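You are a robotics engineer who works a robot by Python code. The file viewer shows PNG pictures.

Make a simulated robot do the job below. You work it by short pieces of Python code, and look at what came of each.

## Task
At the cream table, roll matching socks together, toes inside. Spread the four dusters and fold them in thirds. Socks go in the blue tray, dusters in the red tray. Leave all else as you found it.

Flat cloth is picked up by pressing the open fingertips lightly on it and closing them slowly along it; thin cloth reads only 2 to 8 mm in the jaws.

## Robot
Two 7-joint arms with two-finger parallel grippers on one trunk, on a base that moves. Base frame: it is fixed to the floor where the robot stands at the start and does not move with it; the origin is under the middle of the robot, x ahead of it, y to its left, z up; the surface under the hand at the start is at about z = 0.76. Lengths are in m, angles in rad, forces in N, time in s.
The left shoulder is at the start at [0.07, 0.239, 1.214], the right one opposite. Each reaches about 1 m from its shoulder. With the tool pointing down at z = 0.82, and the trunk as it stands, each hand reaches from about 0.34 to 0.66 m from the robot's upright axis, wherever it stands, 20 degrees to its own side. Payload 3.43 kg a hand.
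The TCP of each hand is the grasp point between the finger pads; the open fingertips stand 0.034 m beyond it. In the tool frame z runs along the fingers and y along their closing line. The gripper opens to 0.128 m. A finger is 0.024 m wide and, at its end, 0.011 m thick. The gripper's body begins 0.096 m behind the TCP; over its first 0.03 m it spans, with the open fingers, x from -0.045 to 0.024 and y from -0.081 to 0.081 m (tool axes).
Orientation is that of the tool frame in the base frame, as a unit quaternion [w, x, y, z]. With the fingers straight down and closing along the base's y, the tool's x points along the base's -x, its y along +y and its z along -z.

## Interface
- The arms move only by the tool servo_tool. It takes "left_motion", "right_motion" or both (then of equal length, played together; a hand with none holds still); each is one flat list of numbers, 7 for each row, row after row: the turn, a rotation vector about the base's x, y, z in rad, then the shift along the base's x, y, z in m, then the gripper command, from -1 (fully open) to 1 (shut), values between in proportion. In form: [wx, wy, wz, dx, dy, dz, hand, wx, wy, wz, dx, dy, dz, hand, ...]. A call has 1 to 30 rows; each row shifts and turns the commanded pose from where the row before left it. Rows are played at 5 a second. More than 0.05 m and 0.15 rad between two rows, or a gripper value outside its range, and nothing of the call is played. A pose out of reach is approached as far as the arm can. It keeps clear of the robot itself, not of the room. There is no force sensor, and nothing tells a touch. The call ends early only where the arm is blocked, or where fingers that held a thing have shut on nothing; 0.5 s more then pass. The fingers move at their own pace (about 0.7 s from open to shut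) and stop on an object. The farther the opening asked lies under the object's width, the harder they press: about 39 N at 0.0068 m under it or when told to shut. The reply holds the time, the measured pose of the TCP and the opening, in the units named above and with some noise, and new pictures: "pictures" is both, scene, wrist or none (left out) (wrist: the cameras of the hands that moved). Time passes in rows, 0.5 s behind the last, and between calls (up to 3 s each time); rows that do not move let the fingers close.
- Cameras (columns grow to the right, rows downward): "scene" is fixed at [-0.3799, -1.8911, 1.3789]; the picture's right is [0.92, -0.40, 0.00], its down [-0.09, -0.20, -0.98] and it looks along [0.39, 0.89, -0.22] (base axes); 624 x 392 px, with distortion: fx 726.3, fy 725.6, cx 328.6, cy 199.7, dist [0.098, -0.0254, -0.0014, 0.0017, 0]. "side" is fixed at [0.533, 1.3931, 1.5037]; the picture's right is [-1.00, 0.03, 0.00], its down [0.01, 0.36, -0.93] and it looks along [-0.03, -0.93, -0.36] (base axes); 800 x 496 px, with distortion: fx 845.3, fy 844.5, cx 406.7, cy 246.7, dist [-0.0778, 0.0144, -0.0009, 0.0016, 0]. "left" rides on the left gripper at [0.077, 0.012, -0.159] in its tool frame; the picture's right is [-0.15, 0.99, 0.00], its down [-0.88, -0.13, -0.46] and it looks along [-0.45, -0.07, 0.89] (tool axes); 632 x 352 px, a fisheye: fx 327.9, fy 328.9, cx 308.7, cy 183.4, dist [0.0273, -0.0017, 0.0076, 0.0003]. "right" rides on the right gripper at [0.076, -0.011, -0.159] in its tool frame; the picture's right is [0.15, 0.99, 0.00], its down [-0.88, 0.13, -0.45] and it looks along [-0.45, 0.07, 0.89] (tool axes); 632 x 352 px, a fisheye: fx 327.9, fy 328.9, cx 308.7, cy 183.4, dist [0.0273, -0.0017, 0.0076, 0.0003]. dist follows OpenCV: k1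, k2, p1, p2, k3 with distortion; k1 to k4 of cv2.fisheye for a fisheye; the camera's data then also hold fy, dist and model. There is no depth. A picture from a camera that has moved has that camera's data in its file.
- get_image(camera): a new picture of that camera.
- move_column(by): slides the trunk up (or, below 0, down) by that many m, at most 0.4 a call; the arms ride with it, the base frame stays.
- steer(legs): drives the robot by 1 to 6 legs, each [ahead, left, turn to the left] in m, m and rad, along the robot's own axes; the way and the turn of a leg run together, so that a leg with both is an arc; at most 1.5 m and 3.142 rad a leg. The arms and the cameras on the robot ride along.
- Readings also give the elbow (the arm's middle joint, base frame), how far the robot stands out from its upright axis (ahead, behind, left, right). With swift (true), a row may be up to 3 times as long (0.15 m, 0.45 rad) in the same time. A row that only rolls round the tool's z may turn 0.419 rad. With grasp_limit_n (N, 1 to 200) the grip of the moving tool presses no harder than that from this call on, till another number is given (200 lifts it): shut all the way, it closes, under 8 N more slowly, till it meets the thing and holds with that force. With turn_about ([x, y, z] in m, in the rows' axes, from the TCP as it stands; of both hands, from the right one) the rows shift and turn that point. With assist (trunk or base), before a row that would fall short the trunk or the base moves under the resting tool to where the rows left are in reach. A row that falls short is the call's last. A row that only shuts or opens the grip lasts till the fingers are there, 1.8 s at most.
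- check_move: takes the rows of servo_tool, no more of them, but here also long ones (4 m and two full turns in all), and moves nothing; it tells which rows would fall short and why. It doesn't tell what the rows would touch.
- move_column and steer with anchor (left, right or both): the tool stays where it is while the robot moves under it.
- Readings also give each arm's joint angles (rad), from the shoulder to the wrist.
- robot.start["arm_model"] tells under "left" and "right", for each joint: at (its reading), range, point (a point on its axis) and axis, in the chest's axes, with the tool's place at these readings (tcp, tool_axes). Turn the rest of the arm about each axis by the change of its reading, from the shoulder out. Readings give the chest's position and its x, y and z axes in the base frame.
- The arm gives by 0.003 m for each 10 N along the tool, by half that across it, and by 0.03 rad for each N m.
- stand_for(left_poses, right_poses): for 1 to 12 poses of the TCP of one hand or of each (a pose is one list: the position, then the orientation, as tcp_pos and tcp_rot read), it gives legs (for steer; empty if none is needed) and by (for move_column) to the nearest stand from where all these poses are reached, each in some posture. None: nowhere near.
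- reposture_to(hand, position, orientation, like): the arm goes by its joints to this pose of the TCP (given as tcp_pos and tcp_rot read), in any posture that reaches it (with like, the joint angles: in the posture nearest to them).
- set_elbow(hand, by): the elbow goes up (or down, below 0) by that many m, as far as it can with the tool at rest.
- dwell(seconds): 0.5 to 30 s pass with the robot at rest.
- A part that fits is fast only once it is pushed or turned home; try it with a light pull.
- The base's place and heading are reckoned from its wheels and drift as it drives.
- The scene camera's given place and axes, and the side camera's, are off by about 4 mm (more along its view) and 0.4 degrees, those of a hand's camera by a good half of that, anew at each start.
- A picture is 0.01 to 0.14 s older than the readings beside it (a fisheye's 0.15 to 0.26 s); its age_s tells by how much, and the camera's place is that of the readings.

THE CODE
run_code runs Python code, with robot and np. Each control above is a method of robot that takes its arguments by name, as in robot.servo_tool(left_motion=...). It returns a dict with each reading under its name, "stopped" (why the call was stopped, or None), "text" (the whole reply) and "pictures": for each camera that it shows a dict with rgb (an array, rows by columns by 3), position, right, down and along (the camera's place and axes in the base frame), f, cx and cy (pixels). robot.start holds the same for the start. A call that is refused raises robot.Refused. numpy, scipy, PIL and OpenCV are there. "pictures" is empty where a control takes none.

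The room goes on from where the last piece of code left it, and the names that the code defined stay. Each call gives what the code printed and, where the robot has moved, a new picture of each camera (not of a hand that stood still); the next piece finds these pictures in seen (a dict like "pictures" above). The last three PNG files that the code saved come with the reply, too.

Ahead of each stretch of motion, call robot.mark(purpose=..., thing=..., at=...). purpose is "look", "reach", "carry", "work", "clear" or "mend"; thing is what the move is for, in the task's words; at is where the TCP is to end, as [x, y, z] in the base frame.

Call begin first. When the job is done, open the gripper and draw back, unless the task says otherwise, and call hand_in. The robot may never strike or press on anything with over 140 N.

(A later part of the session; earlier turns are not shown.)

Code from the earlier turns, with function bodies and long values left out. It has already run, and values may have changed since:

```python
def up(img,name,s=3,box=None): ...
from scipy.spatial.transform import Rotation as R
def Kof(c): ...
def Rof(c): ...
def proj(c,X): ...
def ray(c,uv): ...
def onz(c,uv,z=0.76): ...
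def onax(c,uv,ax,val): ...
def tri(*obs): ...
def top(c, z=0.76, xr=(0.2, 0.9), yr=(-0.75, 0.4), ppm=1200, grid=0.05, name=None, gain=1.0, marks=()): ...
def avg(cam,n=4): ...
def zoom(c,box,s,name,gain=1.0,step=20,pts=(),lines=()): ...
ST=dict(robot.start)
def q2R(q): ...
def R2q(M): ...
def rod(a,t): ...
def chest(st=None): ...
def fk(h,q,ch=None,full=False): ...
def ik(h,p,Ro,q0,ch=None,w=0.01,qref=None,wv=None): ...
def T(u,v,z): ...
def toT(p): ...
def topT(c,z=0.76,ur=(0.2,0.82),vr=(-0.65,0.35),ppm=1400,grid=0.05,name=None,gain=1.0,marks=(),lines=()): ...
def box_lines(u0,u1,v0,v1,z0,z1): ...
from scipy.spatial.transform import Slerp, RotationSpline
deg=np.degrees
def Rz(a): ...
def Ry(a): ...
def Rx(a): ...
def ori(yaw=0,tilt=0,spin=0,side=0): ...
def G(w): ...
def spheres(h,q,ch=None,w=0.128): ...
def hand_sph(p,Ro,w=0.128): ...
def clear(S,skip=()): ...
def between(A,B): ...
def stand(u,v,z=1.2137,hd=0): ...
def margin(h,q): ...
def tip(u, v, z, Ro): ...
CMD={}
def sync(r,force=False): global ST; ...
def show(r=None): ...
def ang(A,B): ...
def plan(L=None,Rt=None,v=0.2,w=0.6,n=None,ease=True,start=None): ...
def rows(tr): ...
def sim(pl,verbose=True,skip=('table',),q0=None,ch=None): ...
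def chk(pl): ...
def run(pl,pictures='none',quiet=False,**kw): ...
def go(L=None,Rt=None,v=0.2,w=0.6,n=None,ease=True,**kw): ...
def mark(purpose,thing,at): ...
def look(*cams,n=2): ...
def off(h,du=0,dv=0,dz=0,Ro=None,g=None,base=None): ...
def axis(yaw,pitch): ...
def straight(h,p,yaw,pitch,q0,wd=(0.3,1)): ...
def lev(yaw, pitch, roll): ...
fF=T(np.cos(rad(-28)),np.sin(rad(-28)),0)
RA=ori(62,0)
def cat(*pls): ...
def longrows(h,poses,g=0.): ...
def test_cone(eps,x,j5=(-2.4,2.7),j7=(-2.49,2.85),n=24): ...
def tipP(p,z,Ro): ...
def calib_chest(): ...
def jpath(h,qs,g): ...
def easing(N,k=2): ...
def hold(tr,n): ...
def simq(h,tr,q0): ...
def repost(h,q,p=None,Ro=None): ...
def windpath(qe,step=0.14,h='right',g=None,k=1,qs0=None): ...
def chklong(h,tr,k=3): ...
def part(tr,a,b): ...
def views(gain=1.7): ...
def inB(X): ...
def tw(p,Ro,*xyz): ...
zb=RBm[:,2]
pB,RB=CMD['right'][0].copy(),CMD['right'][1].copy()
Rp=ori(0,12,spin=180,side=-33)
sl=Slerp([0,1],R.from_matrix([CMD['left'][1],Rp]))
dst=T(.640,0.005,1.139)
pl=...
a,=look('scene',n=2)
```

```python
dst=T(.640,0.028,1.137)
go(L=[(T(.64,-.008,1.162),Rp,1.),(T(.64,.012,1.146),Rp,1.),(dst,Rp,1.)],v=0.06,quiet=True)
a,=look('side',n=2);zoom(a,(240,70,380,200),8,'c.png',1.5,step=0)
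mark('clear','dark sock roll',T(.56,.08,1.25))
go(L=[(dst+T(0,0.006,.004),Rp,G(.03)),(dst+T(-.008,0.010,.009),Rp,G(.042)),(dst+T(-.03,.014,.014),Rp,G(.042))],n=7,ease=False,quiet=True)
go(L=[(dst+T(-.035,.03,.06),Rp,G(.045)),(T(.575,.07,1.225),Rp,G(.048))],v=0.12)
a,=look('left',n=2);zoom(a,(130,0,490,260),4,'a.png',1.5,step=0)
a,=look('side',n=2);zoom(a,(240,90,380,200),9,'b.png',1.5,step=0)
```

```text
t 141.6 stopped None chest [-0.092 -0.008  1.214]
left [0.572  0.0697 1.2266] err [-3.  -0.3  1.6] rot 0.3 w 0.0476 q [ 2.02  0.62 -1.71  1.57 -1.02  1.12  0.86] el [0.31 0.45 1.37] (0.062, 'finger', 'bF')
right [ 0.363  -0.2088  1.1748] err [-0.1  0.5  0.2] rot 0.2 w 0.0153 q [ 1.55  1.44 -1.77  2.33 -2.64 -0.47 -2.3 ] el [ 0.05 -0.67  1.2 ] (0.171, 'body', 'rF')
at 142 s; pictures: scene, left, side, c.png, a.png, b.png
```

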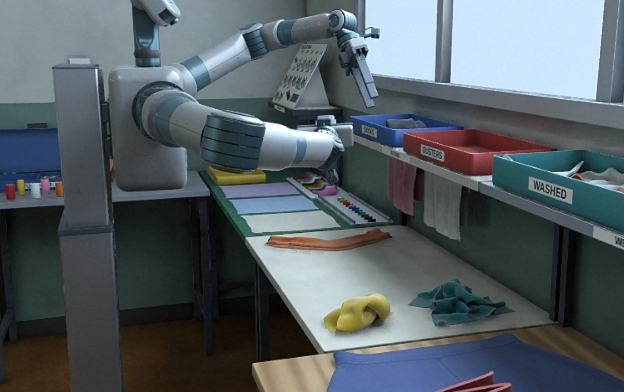

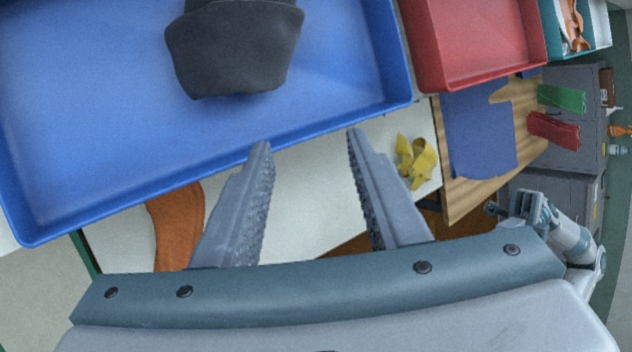

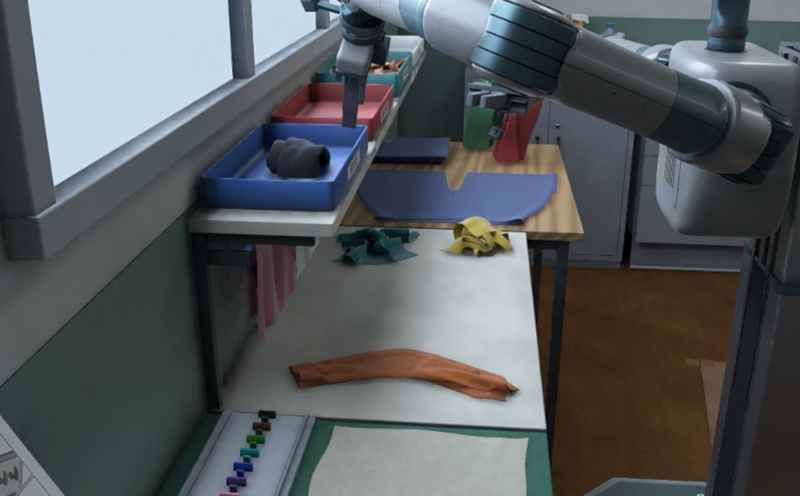

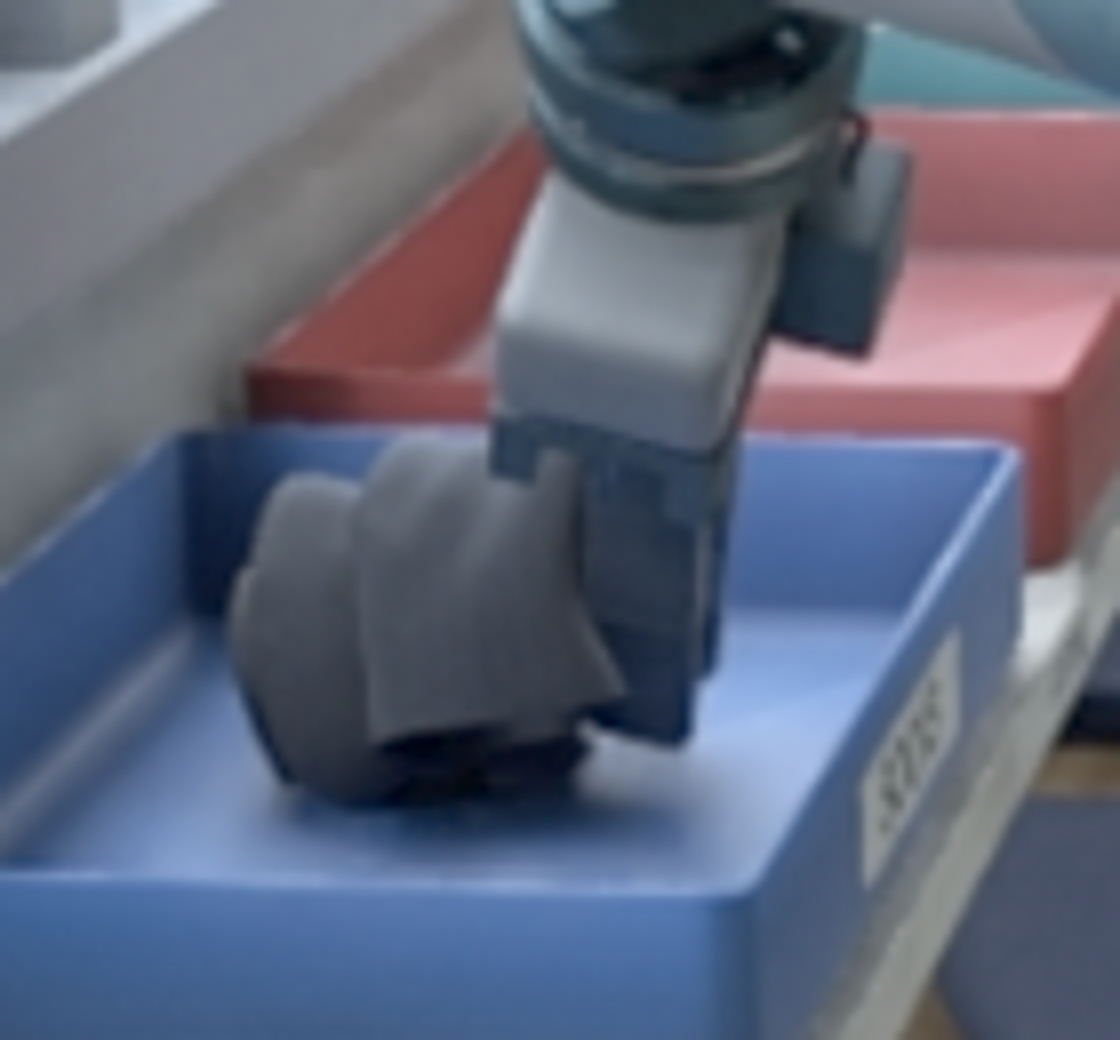

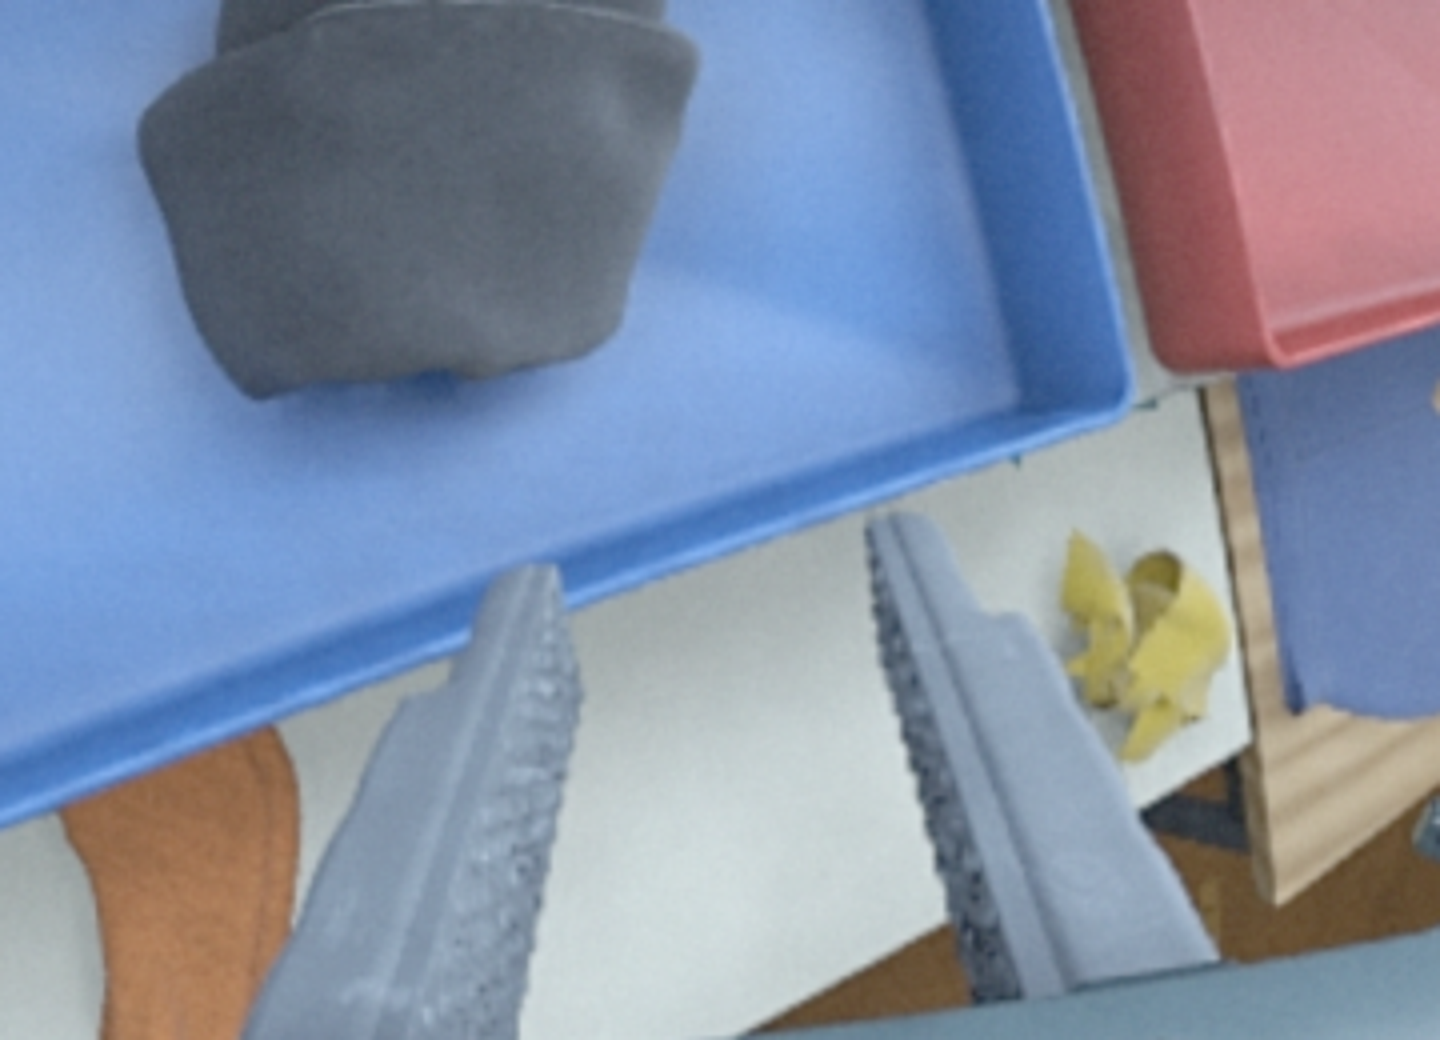

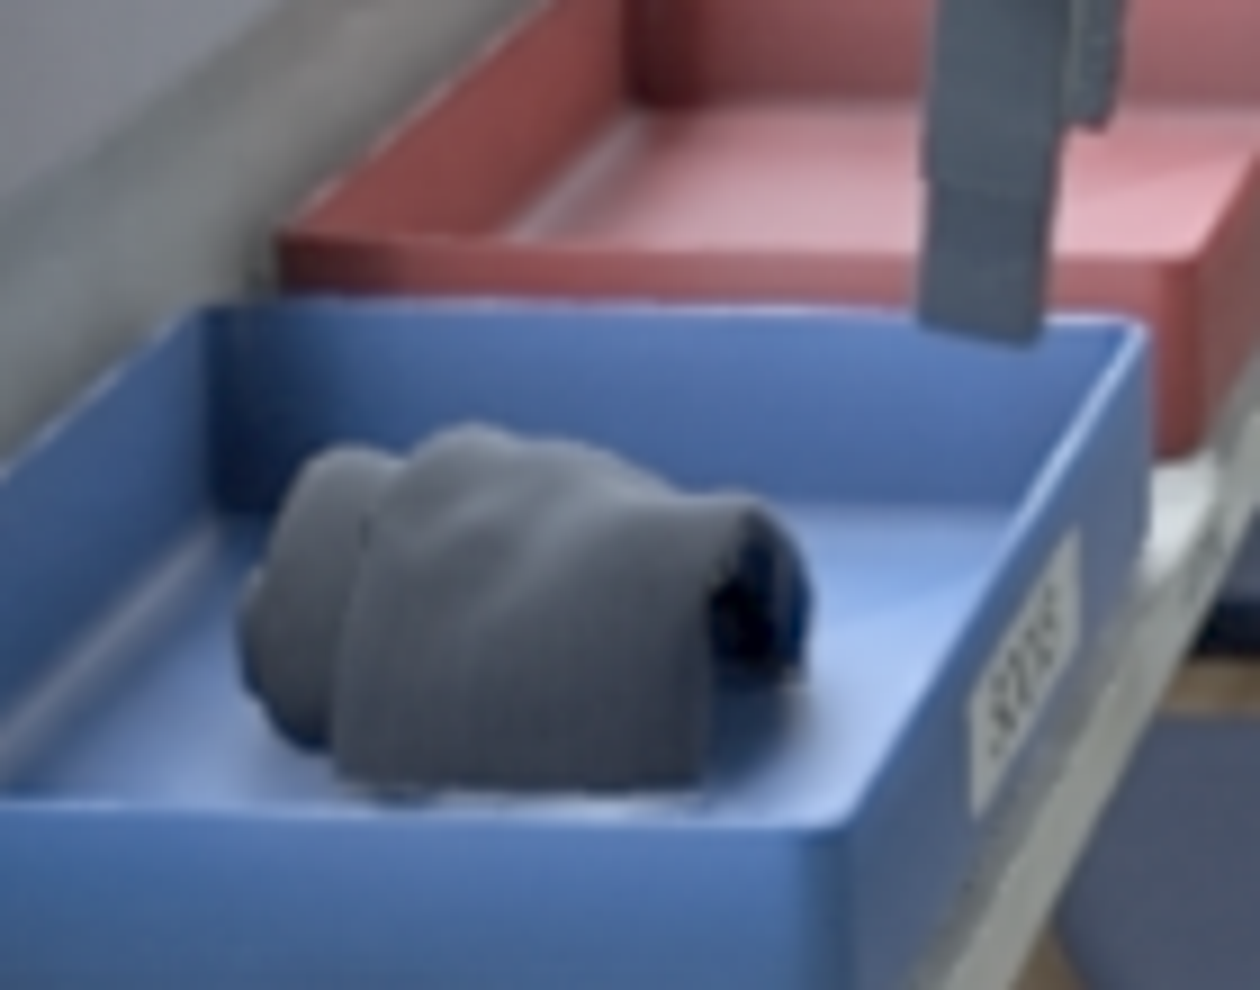

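```python
nt=T(.3005,.2045,0);c1=nt+0.050*fF
q0=np.array(ST['right_joint angles']);qG=np.r_[1.27,1.16,-1.40,2.355,2.34,-.14,2.21]
N=28;ts=easing(N);qs=[]
qm=np.r_[qG[:4],-2.22,-.16,-2.7]
for t in ts:
    b_=min(1,t/0.2);b_=b_*b_*(3-2*b_)
    qs.append(qm+(qG-qm)*t+(q0-qm)*(1-b_))
trR=jpath('right',qs,G(.068))
sl=Slerp([0,1],R.from_matrix([CMD['left'][1],RA]))
plA=plan(L=[(T(.46,.14,1.19),sl(.3).as_matrix(),G(.048)),(T(.375,.175,1.0),sl(.72).as_matrix(),G(.048)),(tipP(c1,.80,RA),RA,G(.048))],n=N)
pl={'left':plA['left'],'right':trR}
print(np.linalg.norm(rows(trR)[:,:3],axis=1).max());print(simq('right',trR,q0)[::3].round(2));sim(pl);chk(pl)
```

```text
0.3771678063210123
[[ 1.55  1.44 -1.77  2.33 -2.64 -0.47 -2.3 ]
 [ 1.51  1.34 -1.71  2.33 -2.13 -0.38 -2.07]
 [ 1.48  1.16 -1.66  2.35 -1.42 -0.26 -1.66]
 [ 1.39  1.16 -1.54  2.35 -1.01 -0.2  -0.99]
 [ 1.34  1.16 -1.48  2.35 -0.48 -0.16 -0.42]
 [ 1.32  1.16 -1.46  2.36  0.07 -0.15  0.12]
 [ 1.32  1.16 -1.46  2.35  0.62 -0.13  0.66]
 [ 1.35  1.16 -1.49  2.35  1.2  -0.11  1.17]
 [ 1.32  1.16 -1.46  2.36  1.86 -0.12  1.6 ]
 [ 1.3   1.16 -1.43  2.35  2.35 -0.13  2.08]]
rows 28 worst {'left': (0.057, 'finger', 'bF', 1), 'right': (0.107, 'finger', 'rL', 11)} between (0.186, 'cam', 'finger', 25) {'left': array([ 1.52,  0.75, -1.98,  2.24, -1.89,  1.25, -0.49]), 'right': array([ 1.3 ,  1.16, -1.43,  2.35,  2.41, -0.13,  2.14])}
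every row is in reach
at 142 s; pictures: scene, side
```

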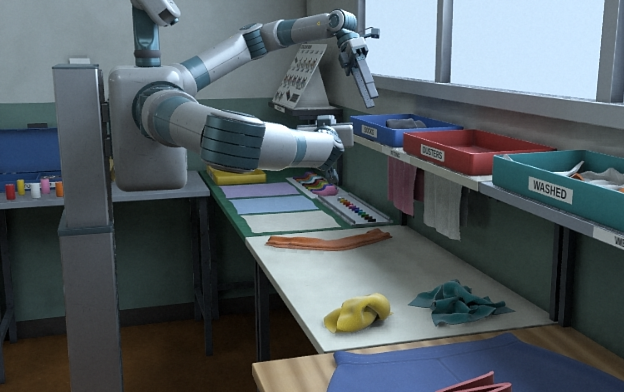

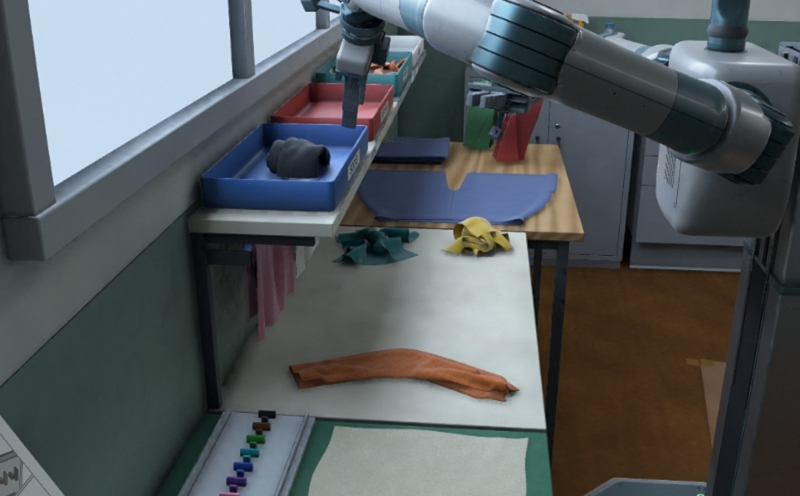

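```python
mark('reach','toes of the orange socks',tipP(c1,.7605,RA))
run(pl,swift=True,grasp_limit_n=200)
a,=look('left',n=3);topT(a,0.768,ur=(.22,.45),vr=(.07,.33),ppm=4000,grid=.02,name='a.png',gain=1.3,marks=[toT(nt),toT(c1-.024*fF),toT(c1+.024*fF)])
a,=look('scene',n=3);zoom(a,(250,200,350,280),12,'c.png',1.3,step=0)
```

```text
t 148.5 stopped None chest [-0.092 -0.008  1.214]
left [0.342  0.1797 0.8352] err [-2.6 -1.3  1.2] rot 0.3 w 0.0476 q [ 1.52  0.75 -1.97  2.26 -1.89  1.27 -0.48] el [0.31 0.5  1.18] (0.116, 'finger', 'green')
right [ 0.3861 -0.1058  1.1402] err [-0.4 -0.   0. ] rot 0.2 w 0.0684 q [ 1.32  1.17 -1.46  2.37  2.41 -0.11  2.14] el [ 0.16 -0.63  1.17] (0.141, 'finger', 'bR')
at 149 s; pictures: scene, right, left, side, a.png, c.png
```

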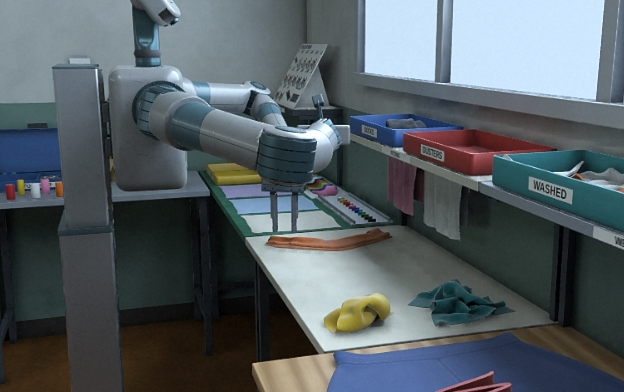

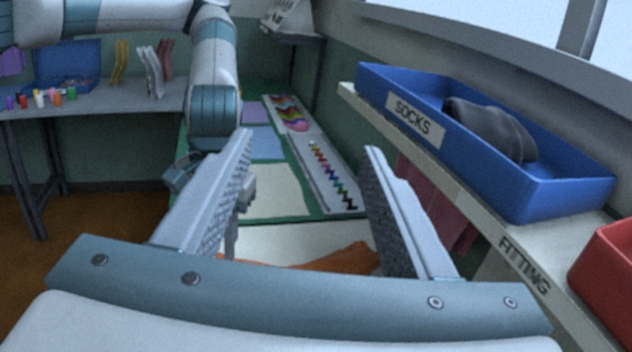

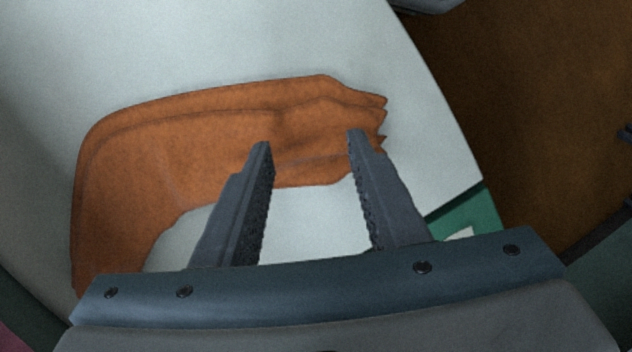

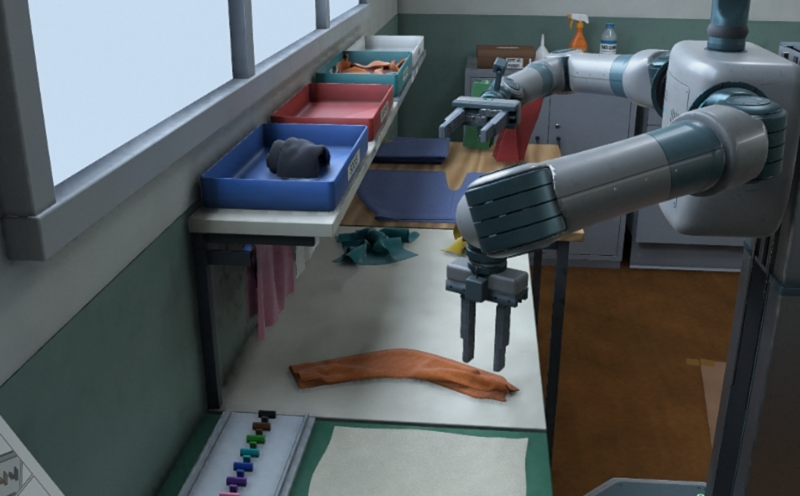

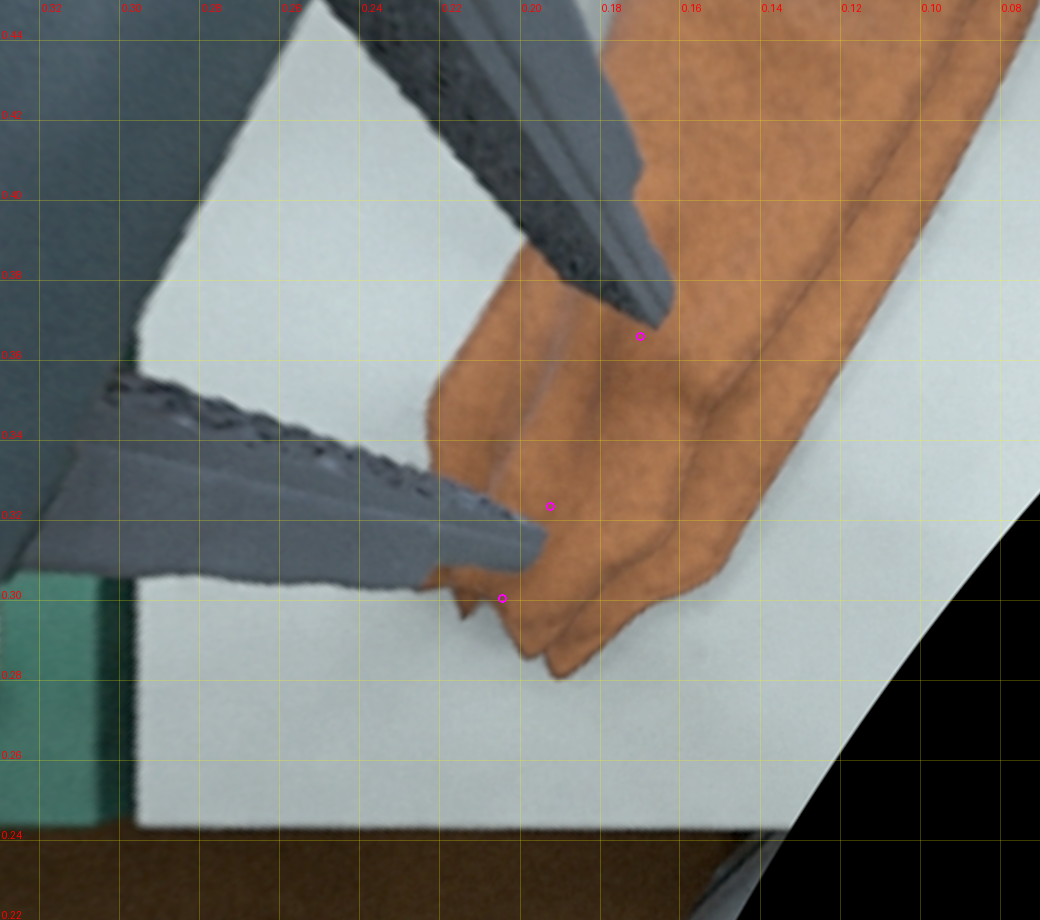

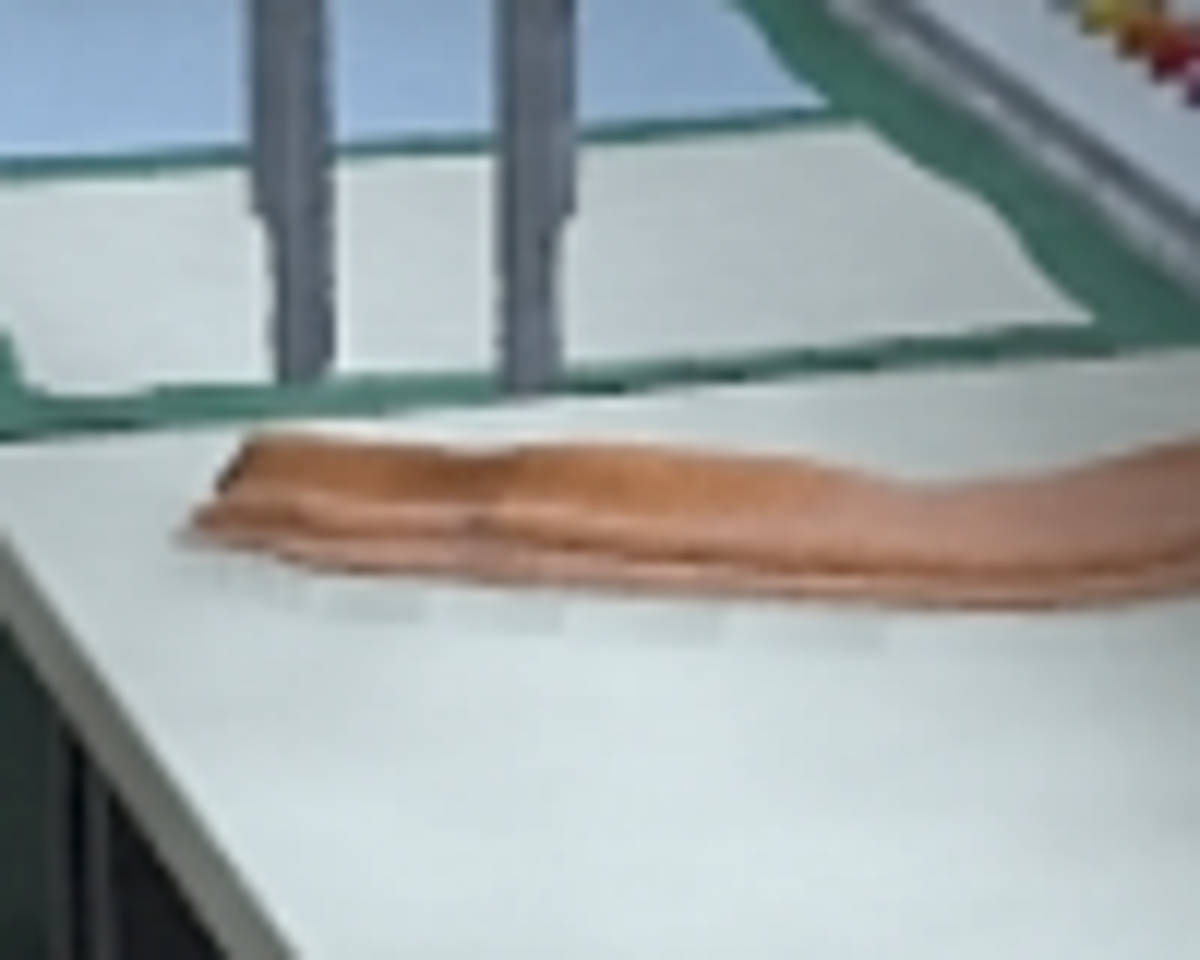

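```python
c1=nt+0.054*fF+T(0,-.001,0)
go(L=[(tipP(c1,.783,RA),RA,G(.048)),(tipP(c1,.761,RA),RA,G(.048))],v=0.06)
a,=look('left');zoom(a,(200,40,440,220),5,'a.png',1.3,step=0)
go(L=[(tipP(c1+0.021*fF,.761,RA),RA,1.)],n=11,ease=False)
a,=look('left');zoom(a,(200,40,440,220),5,'b.png',1.3,step=0)
a,=look('scene',n=3);zoom(a,(250,200,350,280),12,'c.png',1.3,step=0)
```

```text
t 150.0 stopped None chest [-0.093 -0.008  1.214]
left [0.3454 0.1769 0.7991] err [-2.8 -1.2  4.1] rot 0.3 w 0.0476 q [ 1.46  0.72 -2.01  2.21 -1.96  1.23 -0.48] el [0.32 0.49 1.16] (0.107, 'finger', 'green')
right [ 0.3856 -0.1061  1.1403] err [-0.8 -0.3  0.1] rot 0.2 w 0.0684 q [ 1.32  1.17 -1.46  2.37  2.41 -0.11  2.14] el [ 0.16 -0.63  1.17] (0.141, 'finger', 'bF')
t 152.7 stopped None chest [-0.093 -0.008  1.214]
left [0.3638 0.1675 0.7991] err [-3.  -0.8  4.1] rot 0.5 w 0.007 q [ 1.46  0.69 -1.99  2.15 -1.93  1.23 -0.5 ] el [0.32 0.48 1.16] (0.126, 'finger', 'green')
right [ 0.3857 -0.1061  1.1404] err [-0.7 -0.3  0.2] rot 0.2 w 0.0684 q [ 1.32  1.17 -1.46  2.37  2.41 -0.12  2.14] el [ 0.16 -0.63  1.17] (0.141, 'finger', 'bR')
at 153 s; pictures: scene, left, side, a.png, b.png, c.png
```

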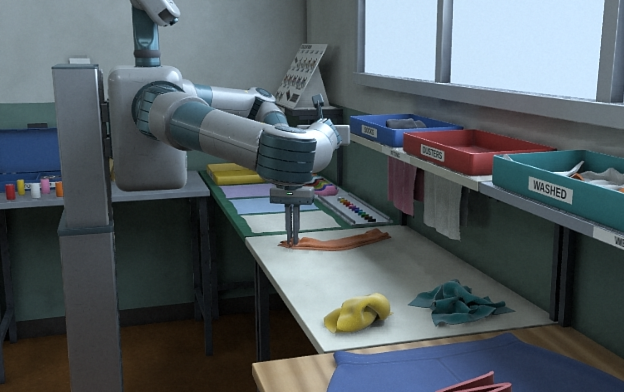

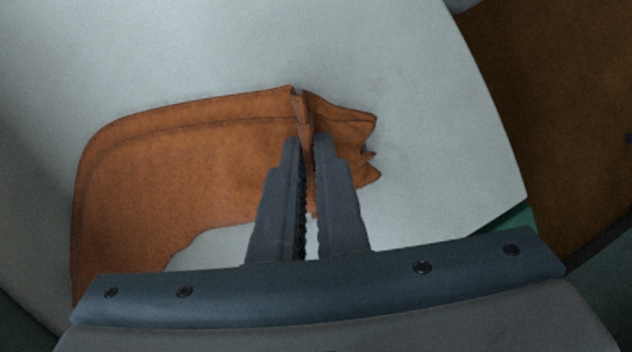

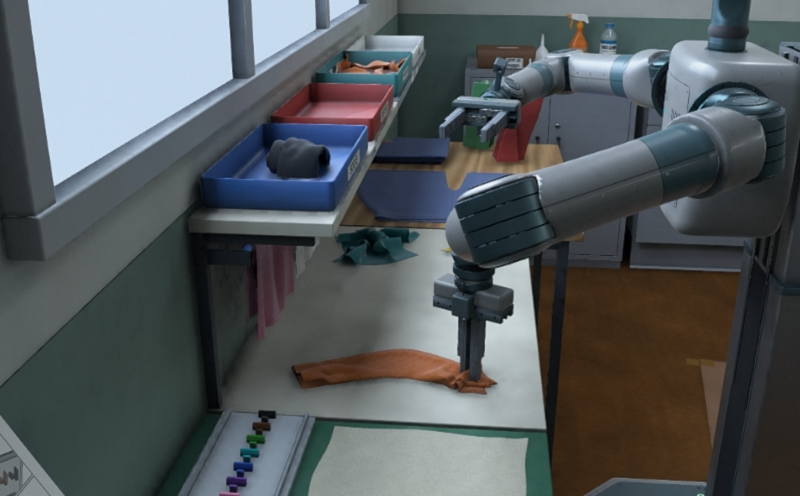

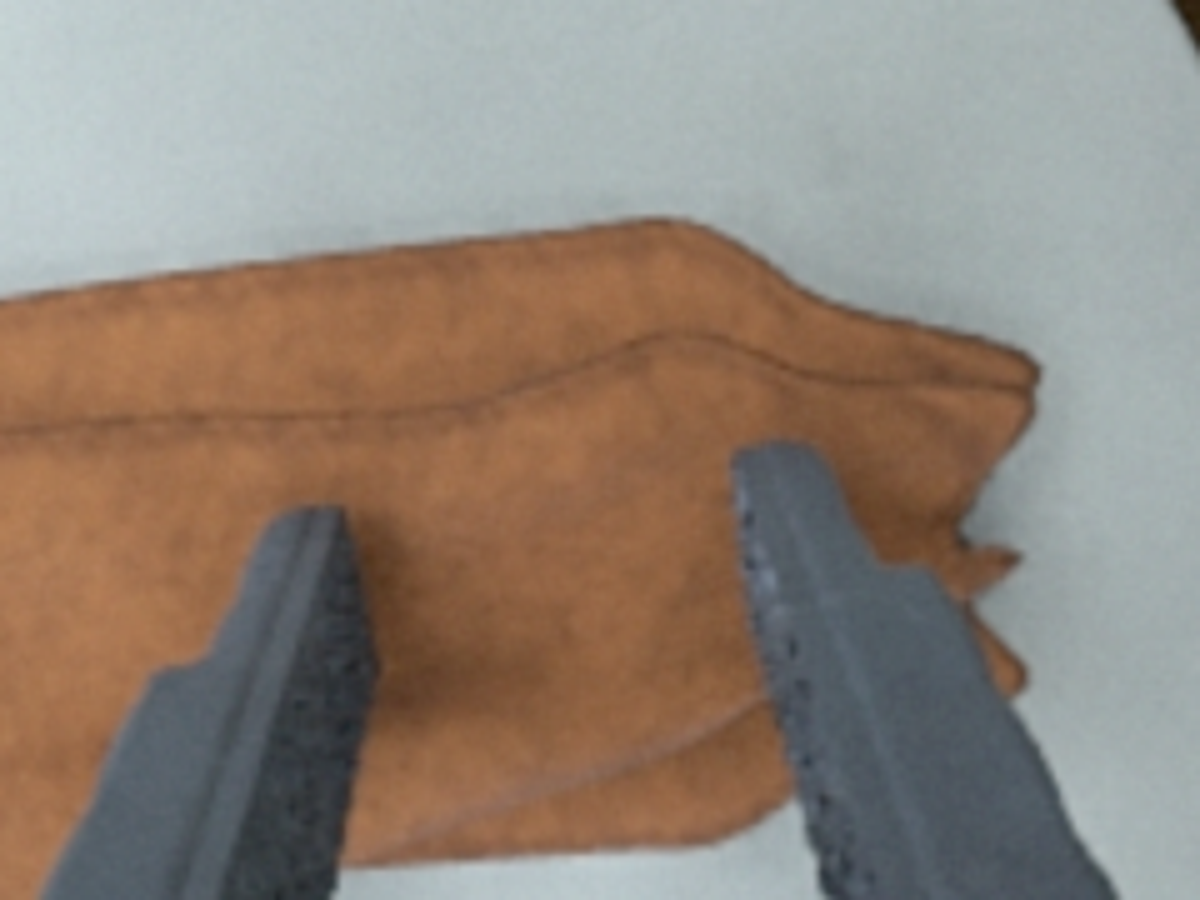

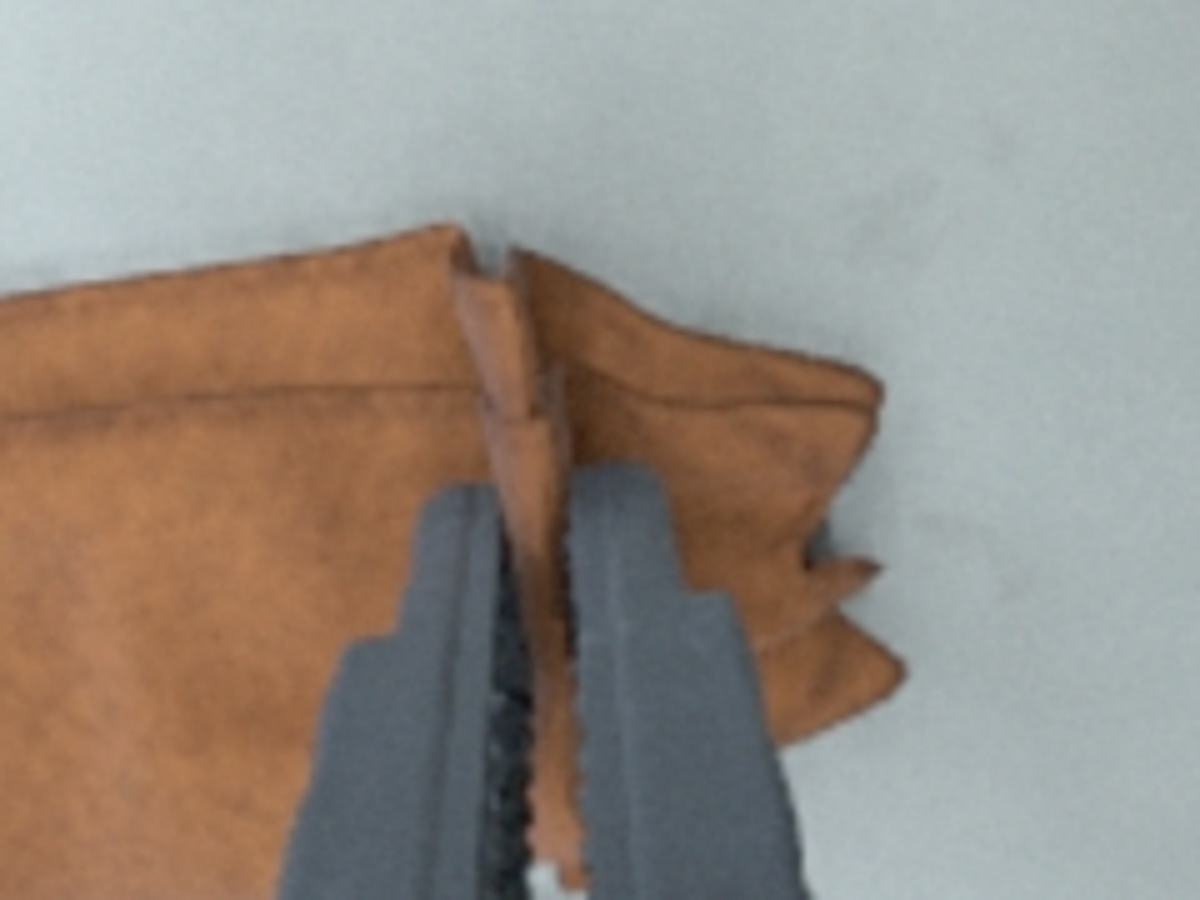

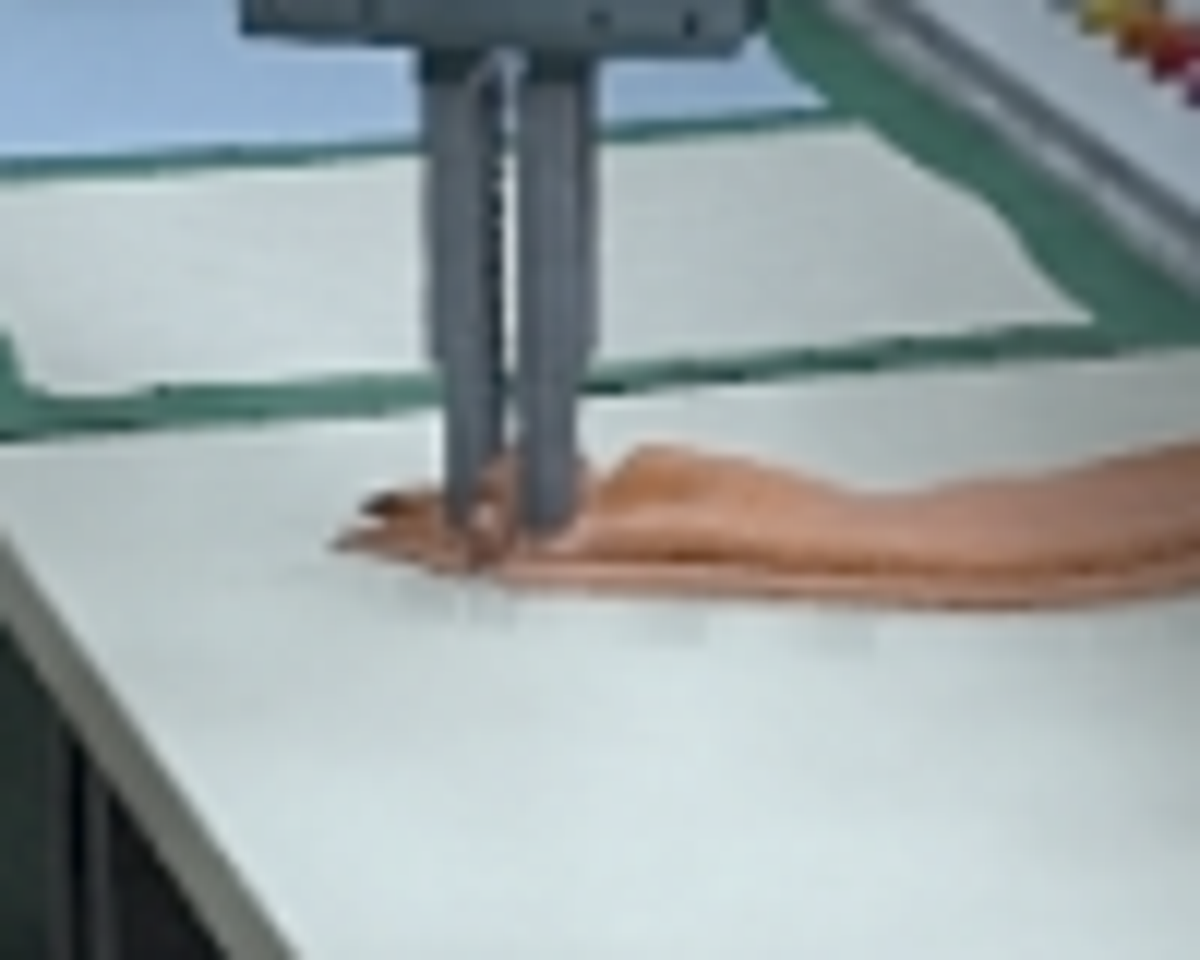

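```python
pB,RB=CMD['right'][0].copy(),CMD['right'][1].copy();zb=RB[:,2]
yawB=deg(np.arctan2(toT(zb)[1],toT(zb)[0]));print(yawB,toT(RB.T).round(3));RAh=ori(yawB,0)
front=pB+zb*0.10+T(0,0,.057)
pl=plan(L=[(T(.378,.16,.86),ori(62,0),1.),(T(.40,.135,.97),ori(63,0),1.),(T(.413,.09,1.09),ori(66,0),1.),(T(.415,.035,1.165),ori(71,0),1.),(front,RAh,1.)],v=0.13)
sim(pl)
mark('carry','orange socks',front)
run(pl)
a,=look('scene',n=2);zoom(a,(250,90,420,290),5,'a.png',1.3,step=0)
a,=look('right',n=2);zoom(a,(170,0,450,260),4,'b.png',1.3,step=0)
a,=look('side',n=2);zoom(a,(350,60,560,400),3,'c.png',1.3,step=0)
```

```text
73.72629566646046 [[ 0.021  0.071  0.997]
 [ 0.96  -0.28   0.   ]
 [ 0.279  0.957 -0.074]]
rows 19 worst {'left': (0.078, 'body', 'bF', 10)} between (0.094, 'finger', 'finger', 19) {'left': array([ 2.05,  0.3 , -1.61,  1.75, -1.1 ,  1.58, -0.39])}
t 157.1 stopped None chest [-0.092 -0.009  1.214]
left [ 0.4124 -0.0116  1.1911] err [-2.  -1.5  1.3] rot 0.3 w 0.0068 q [ 2.06  0.3  -1.61  1.77 -1.09  1.58 -0.38] el [0.35 0.32 1.41] (0.151, 'finger', 'bF')
right [ 0.3861 -0.1062  1.14  ] err [-0.3 -0.4 -0.2] rot 0.2 w 0.0684 q [ 1.33  1.17 -1.46  2.37  2.41 -0.11  2.14] el [ 0.16 -0.63  1.17] (0.141, 'finger', 'bF')
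at 159 s; pictures: scene, left, side, a.png, b.png, c.png
```

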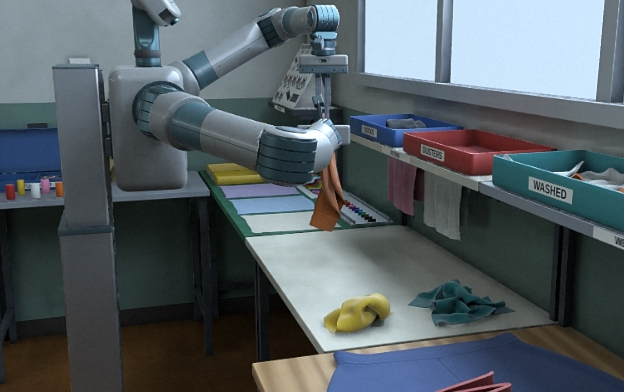

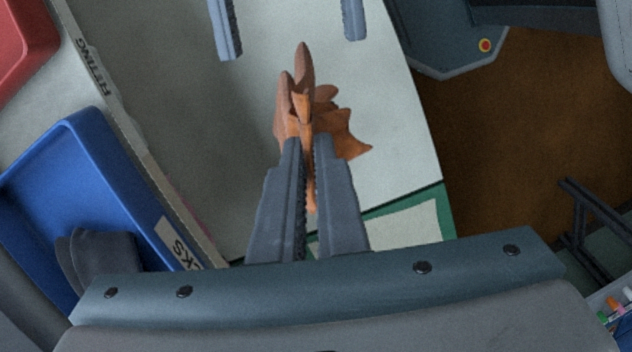

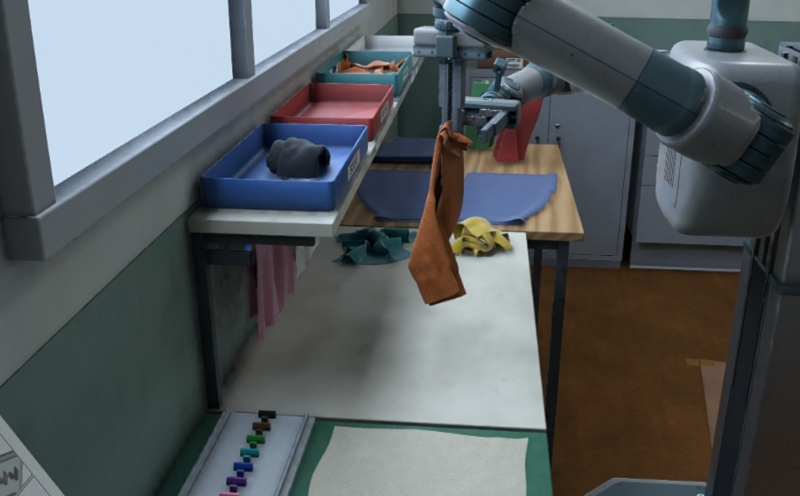

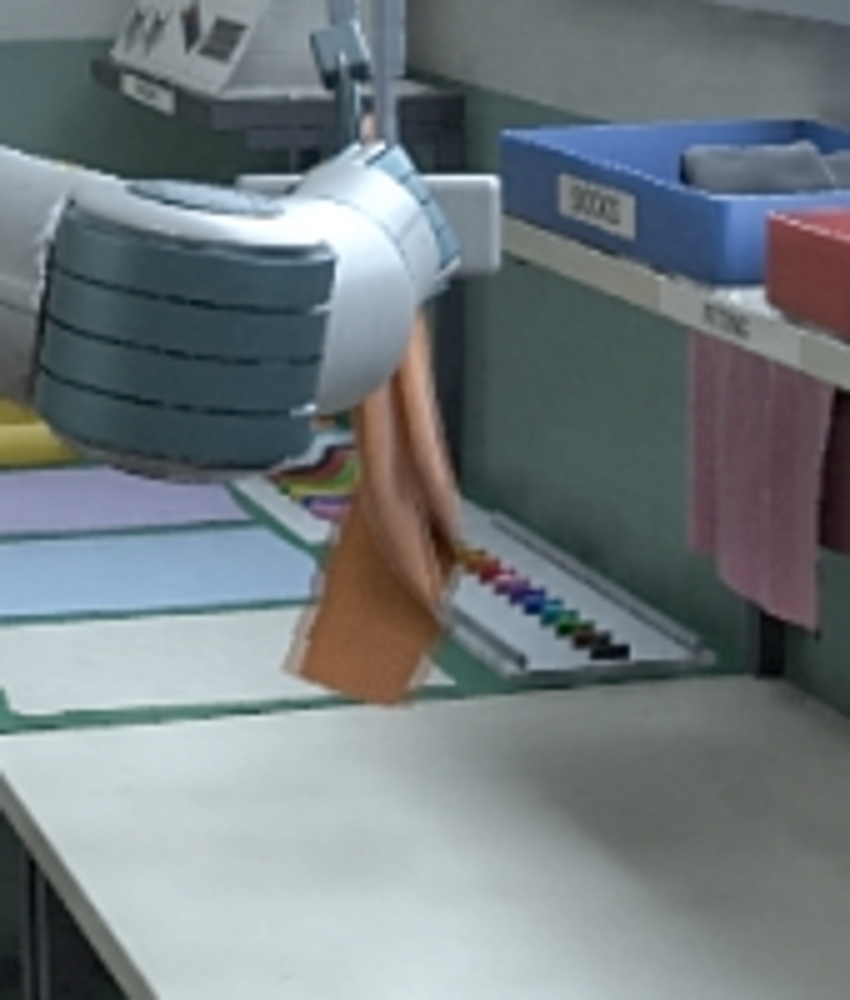

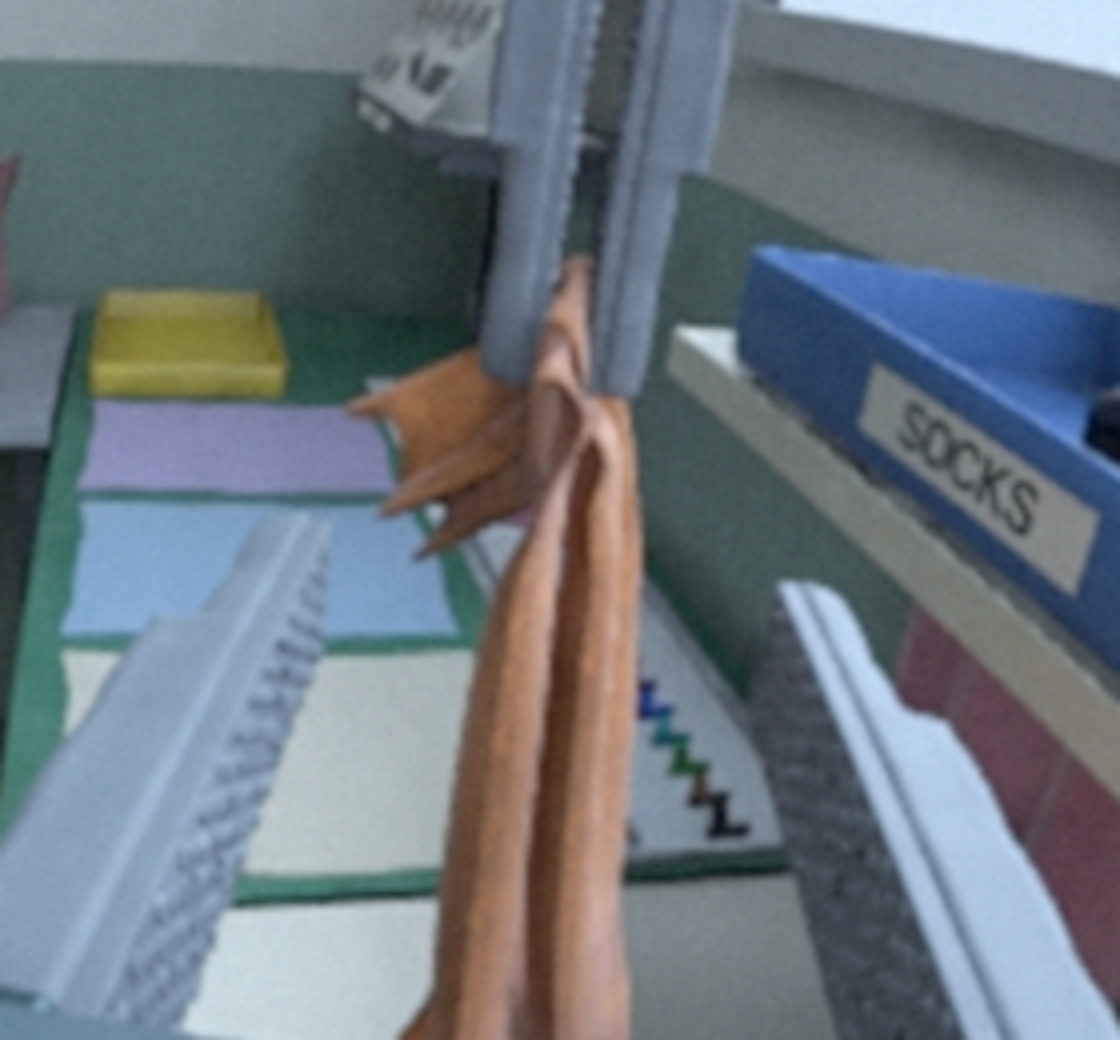

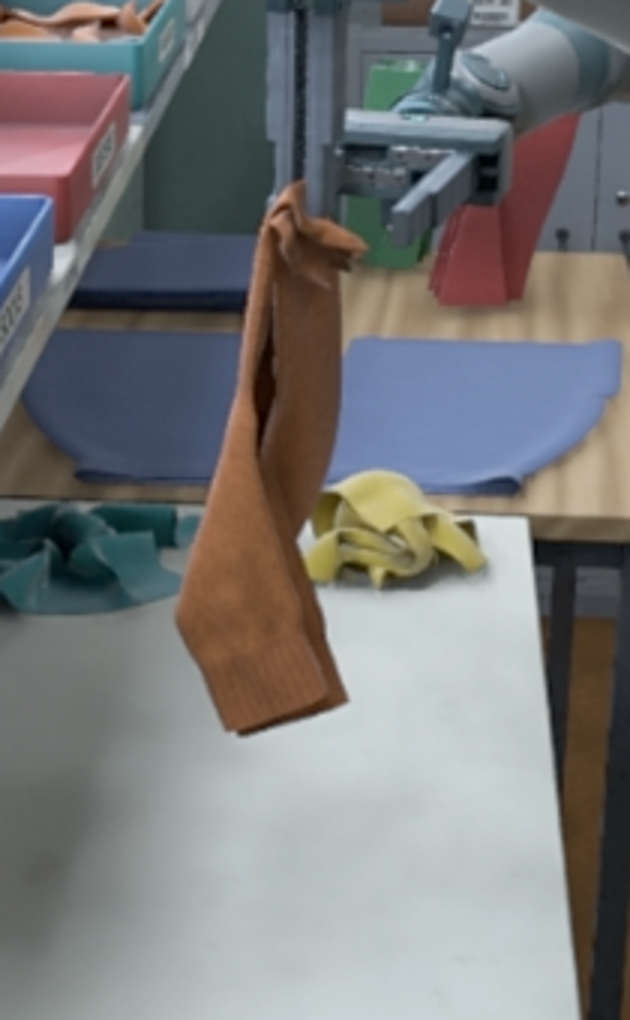

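```python
pBm=np.array(ST['right_tcp_pos']);eL=np.array(ST['left_tcp_pos'])-CMD['left'][0]
RAt=ori(yawB,0,side=-16)
tgt=pBm+zb*0.016+RB[:,1]*0.001+T(0,0,.012+.007)-RAt[:,2]*.034-eL
pl=plan(L=[(tgt+zb*.06+RB[:,1]*.003+T(0,0,.003),RAt,1.),(tgt,RAt,1.)],Rt=[(pB,RB,G(.09)),(pB,RB,G(.09))],v=0.07)
sim(pl)
mark('carry','orange socks',tgt)
run(pl)
a,=look('right',n=2);zoom(a,(170,0,450,260),4,'b.png',1.3,step=0)
a,=look('left',n=2);zoom(a,(170,0,450,260),4,'a.png',1.3,step=0)
a,=look('side',n=2);zoom(a,(400,70,540,200),8,'c.png',1.3,step=0)
```

```text
rows 8 worst {'left': (0.149, 'finger', 'bF', 1), 'right': (0.126, 'finger', 'bF', 3)} between (0.039, 'finger', 'finger', 8) {'left': array([ 2.12,  0.17, -1.6 ,  1.91, -1.31,  1.42, -0.11]), 'right': array([ 1.3 ,  1.16, -1.44,  2.36,  2.42, -0.13,  2.13])}
t 161.3 stopped None chest [-0.092 -0.009  1.213]
left [ 0.3827 -0.0887  1.1904] err [-1.9 -1.7  1.2] rot 0.4 w 0.0065 q [ 2.14  0.17 -1.6   1.92 -1.3   1.42 -0.1 ] el [0.34 0.27 1.44] (0.182, 'finger', 'bF')
right [ 0.3867 -0.1067  1.1399] err [ 0.3 -0.9 -0.3] rot 0.2 w 0.0905 q [ 1.32  1.17 -1.46  2.37  2.42 -0.11  2.14] el [ 0.16 -0.63  1.17] (0.13, 'finger', 'bF')
at 162 s; pictures: scene, right, left, side, b.png, a.png, c.png
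```

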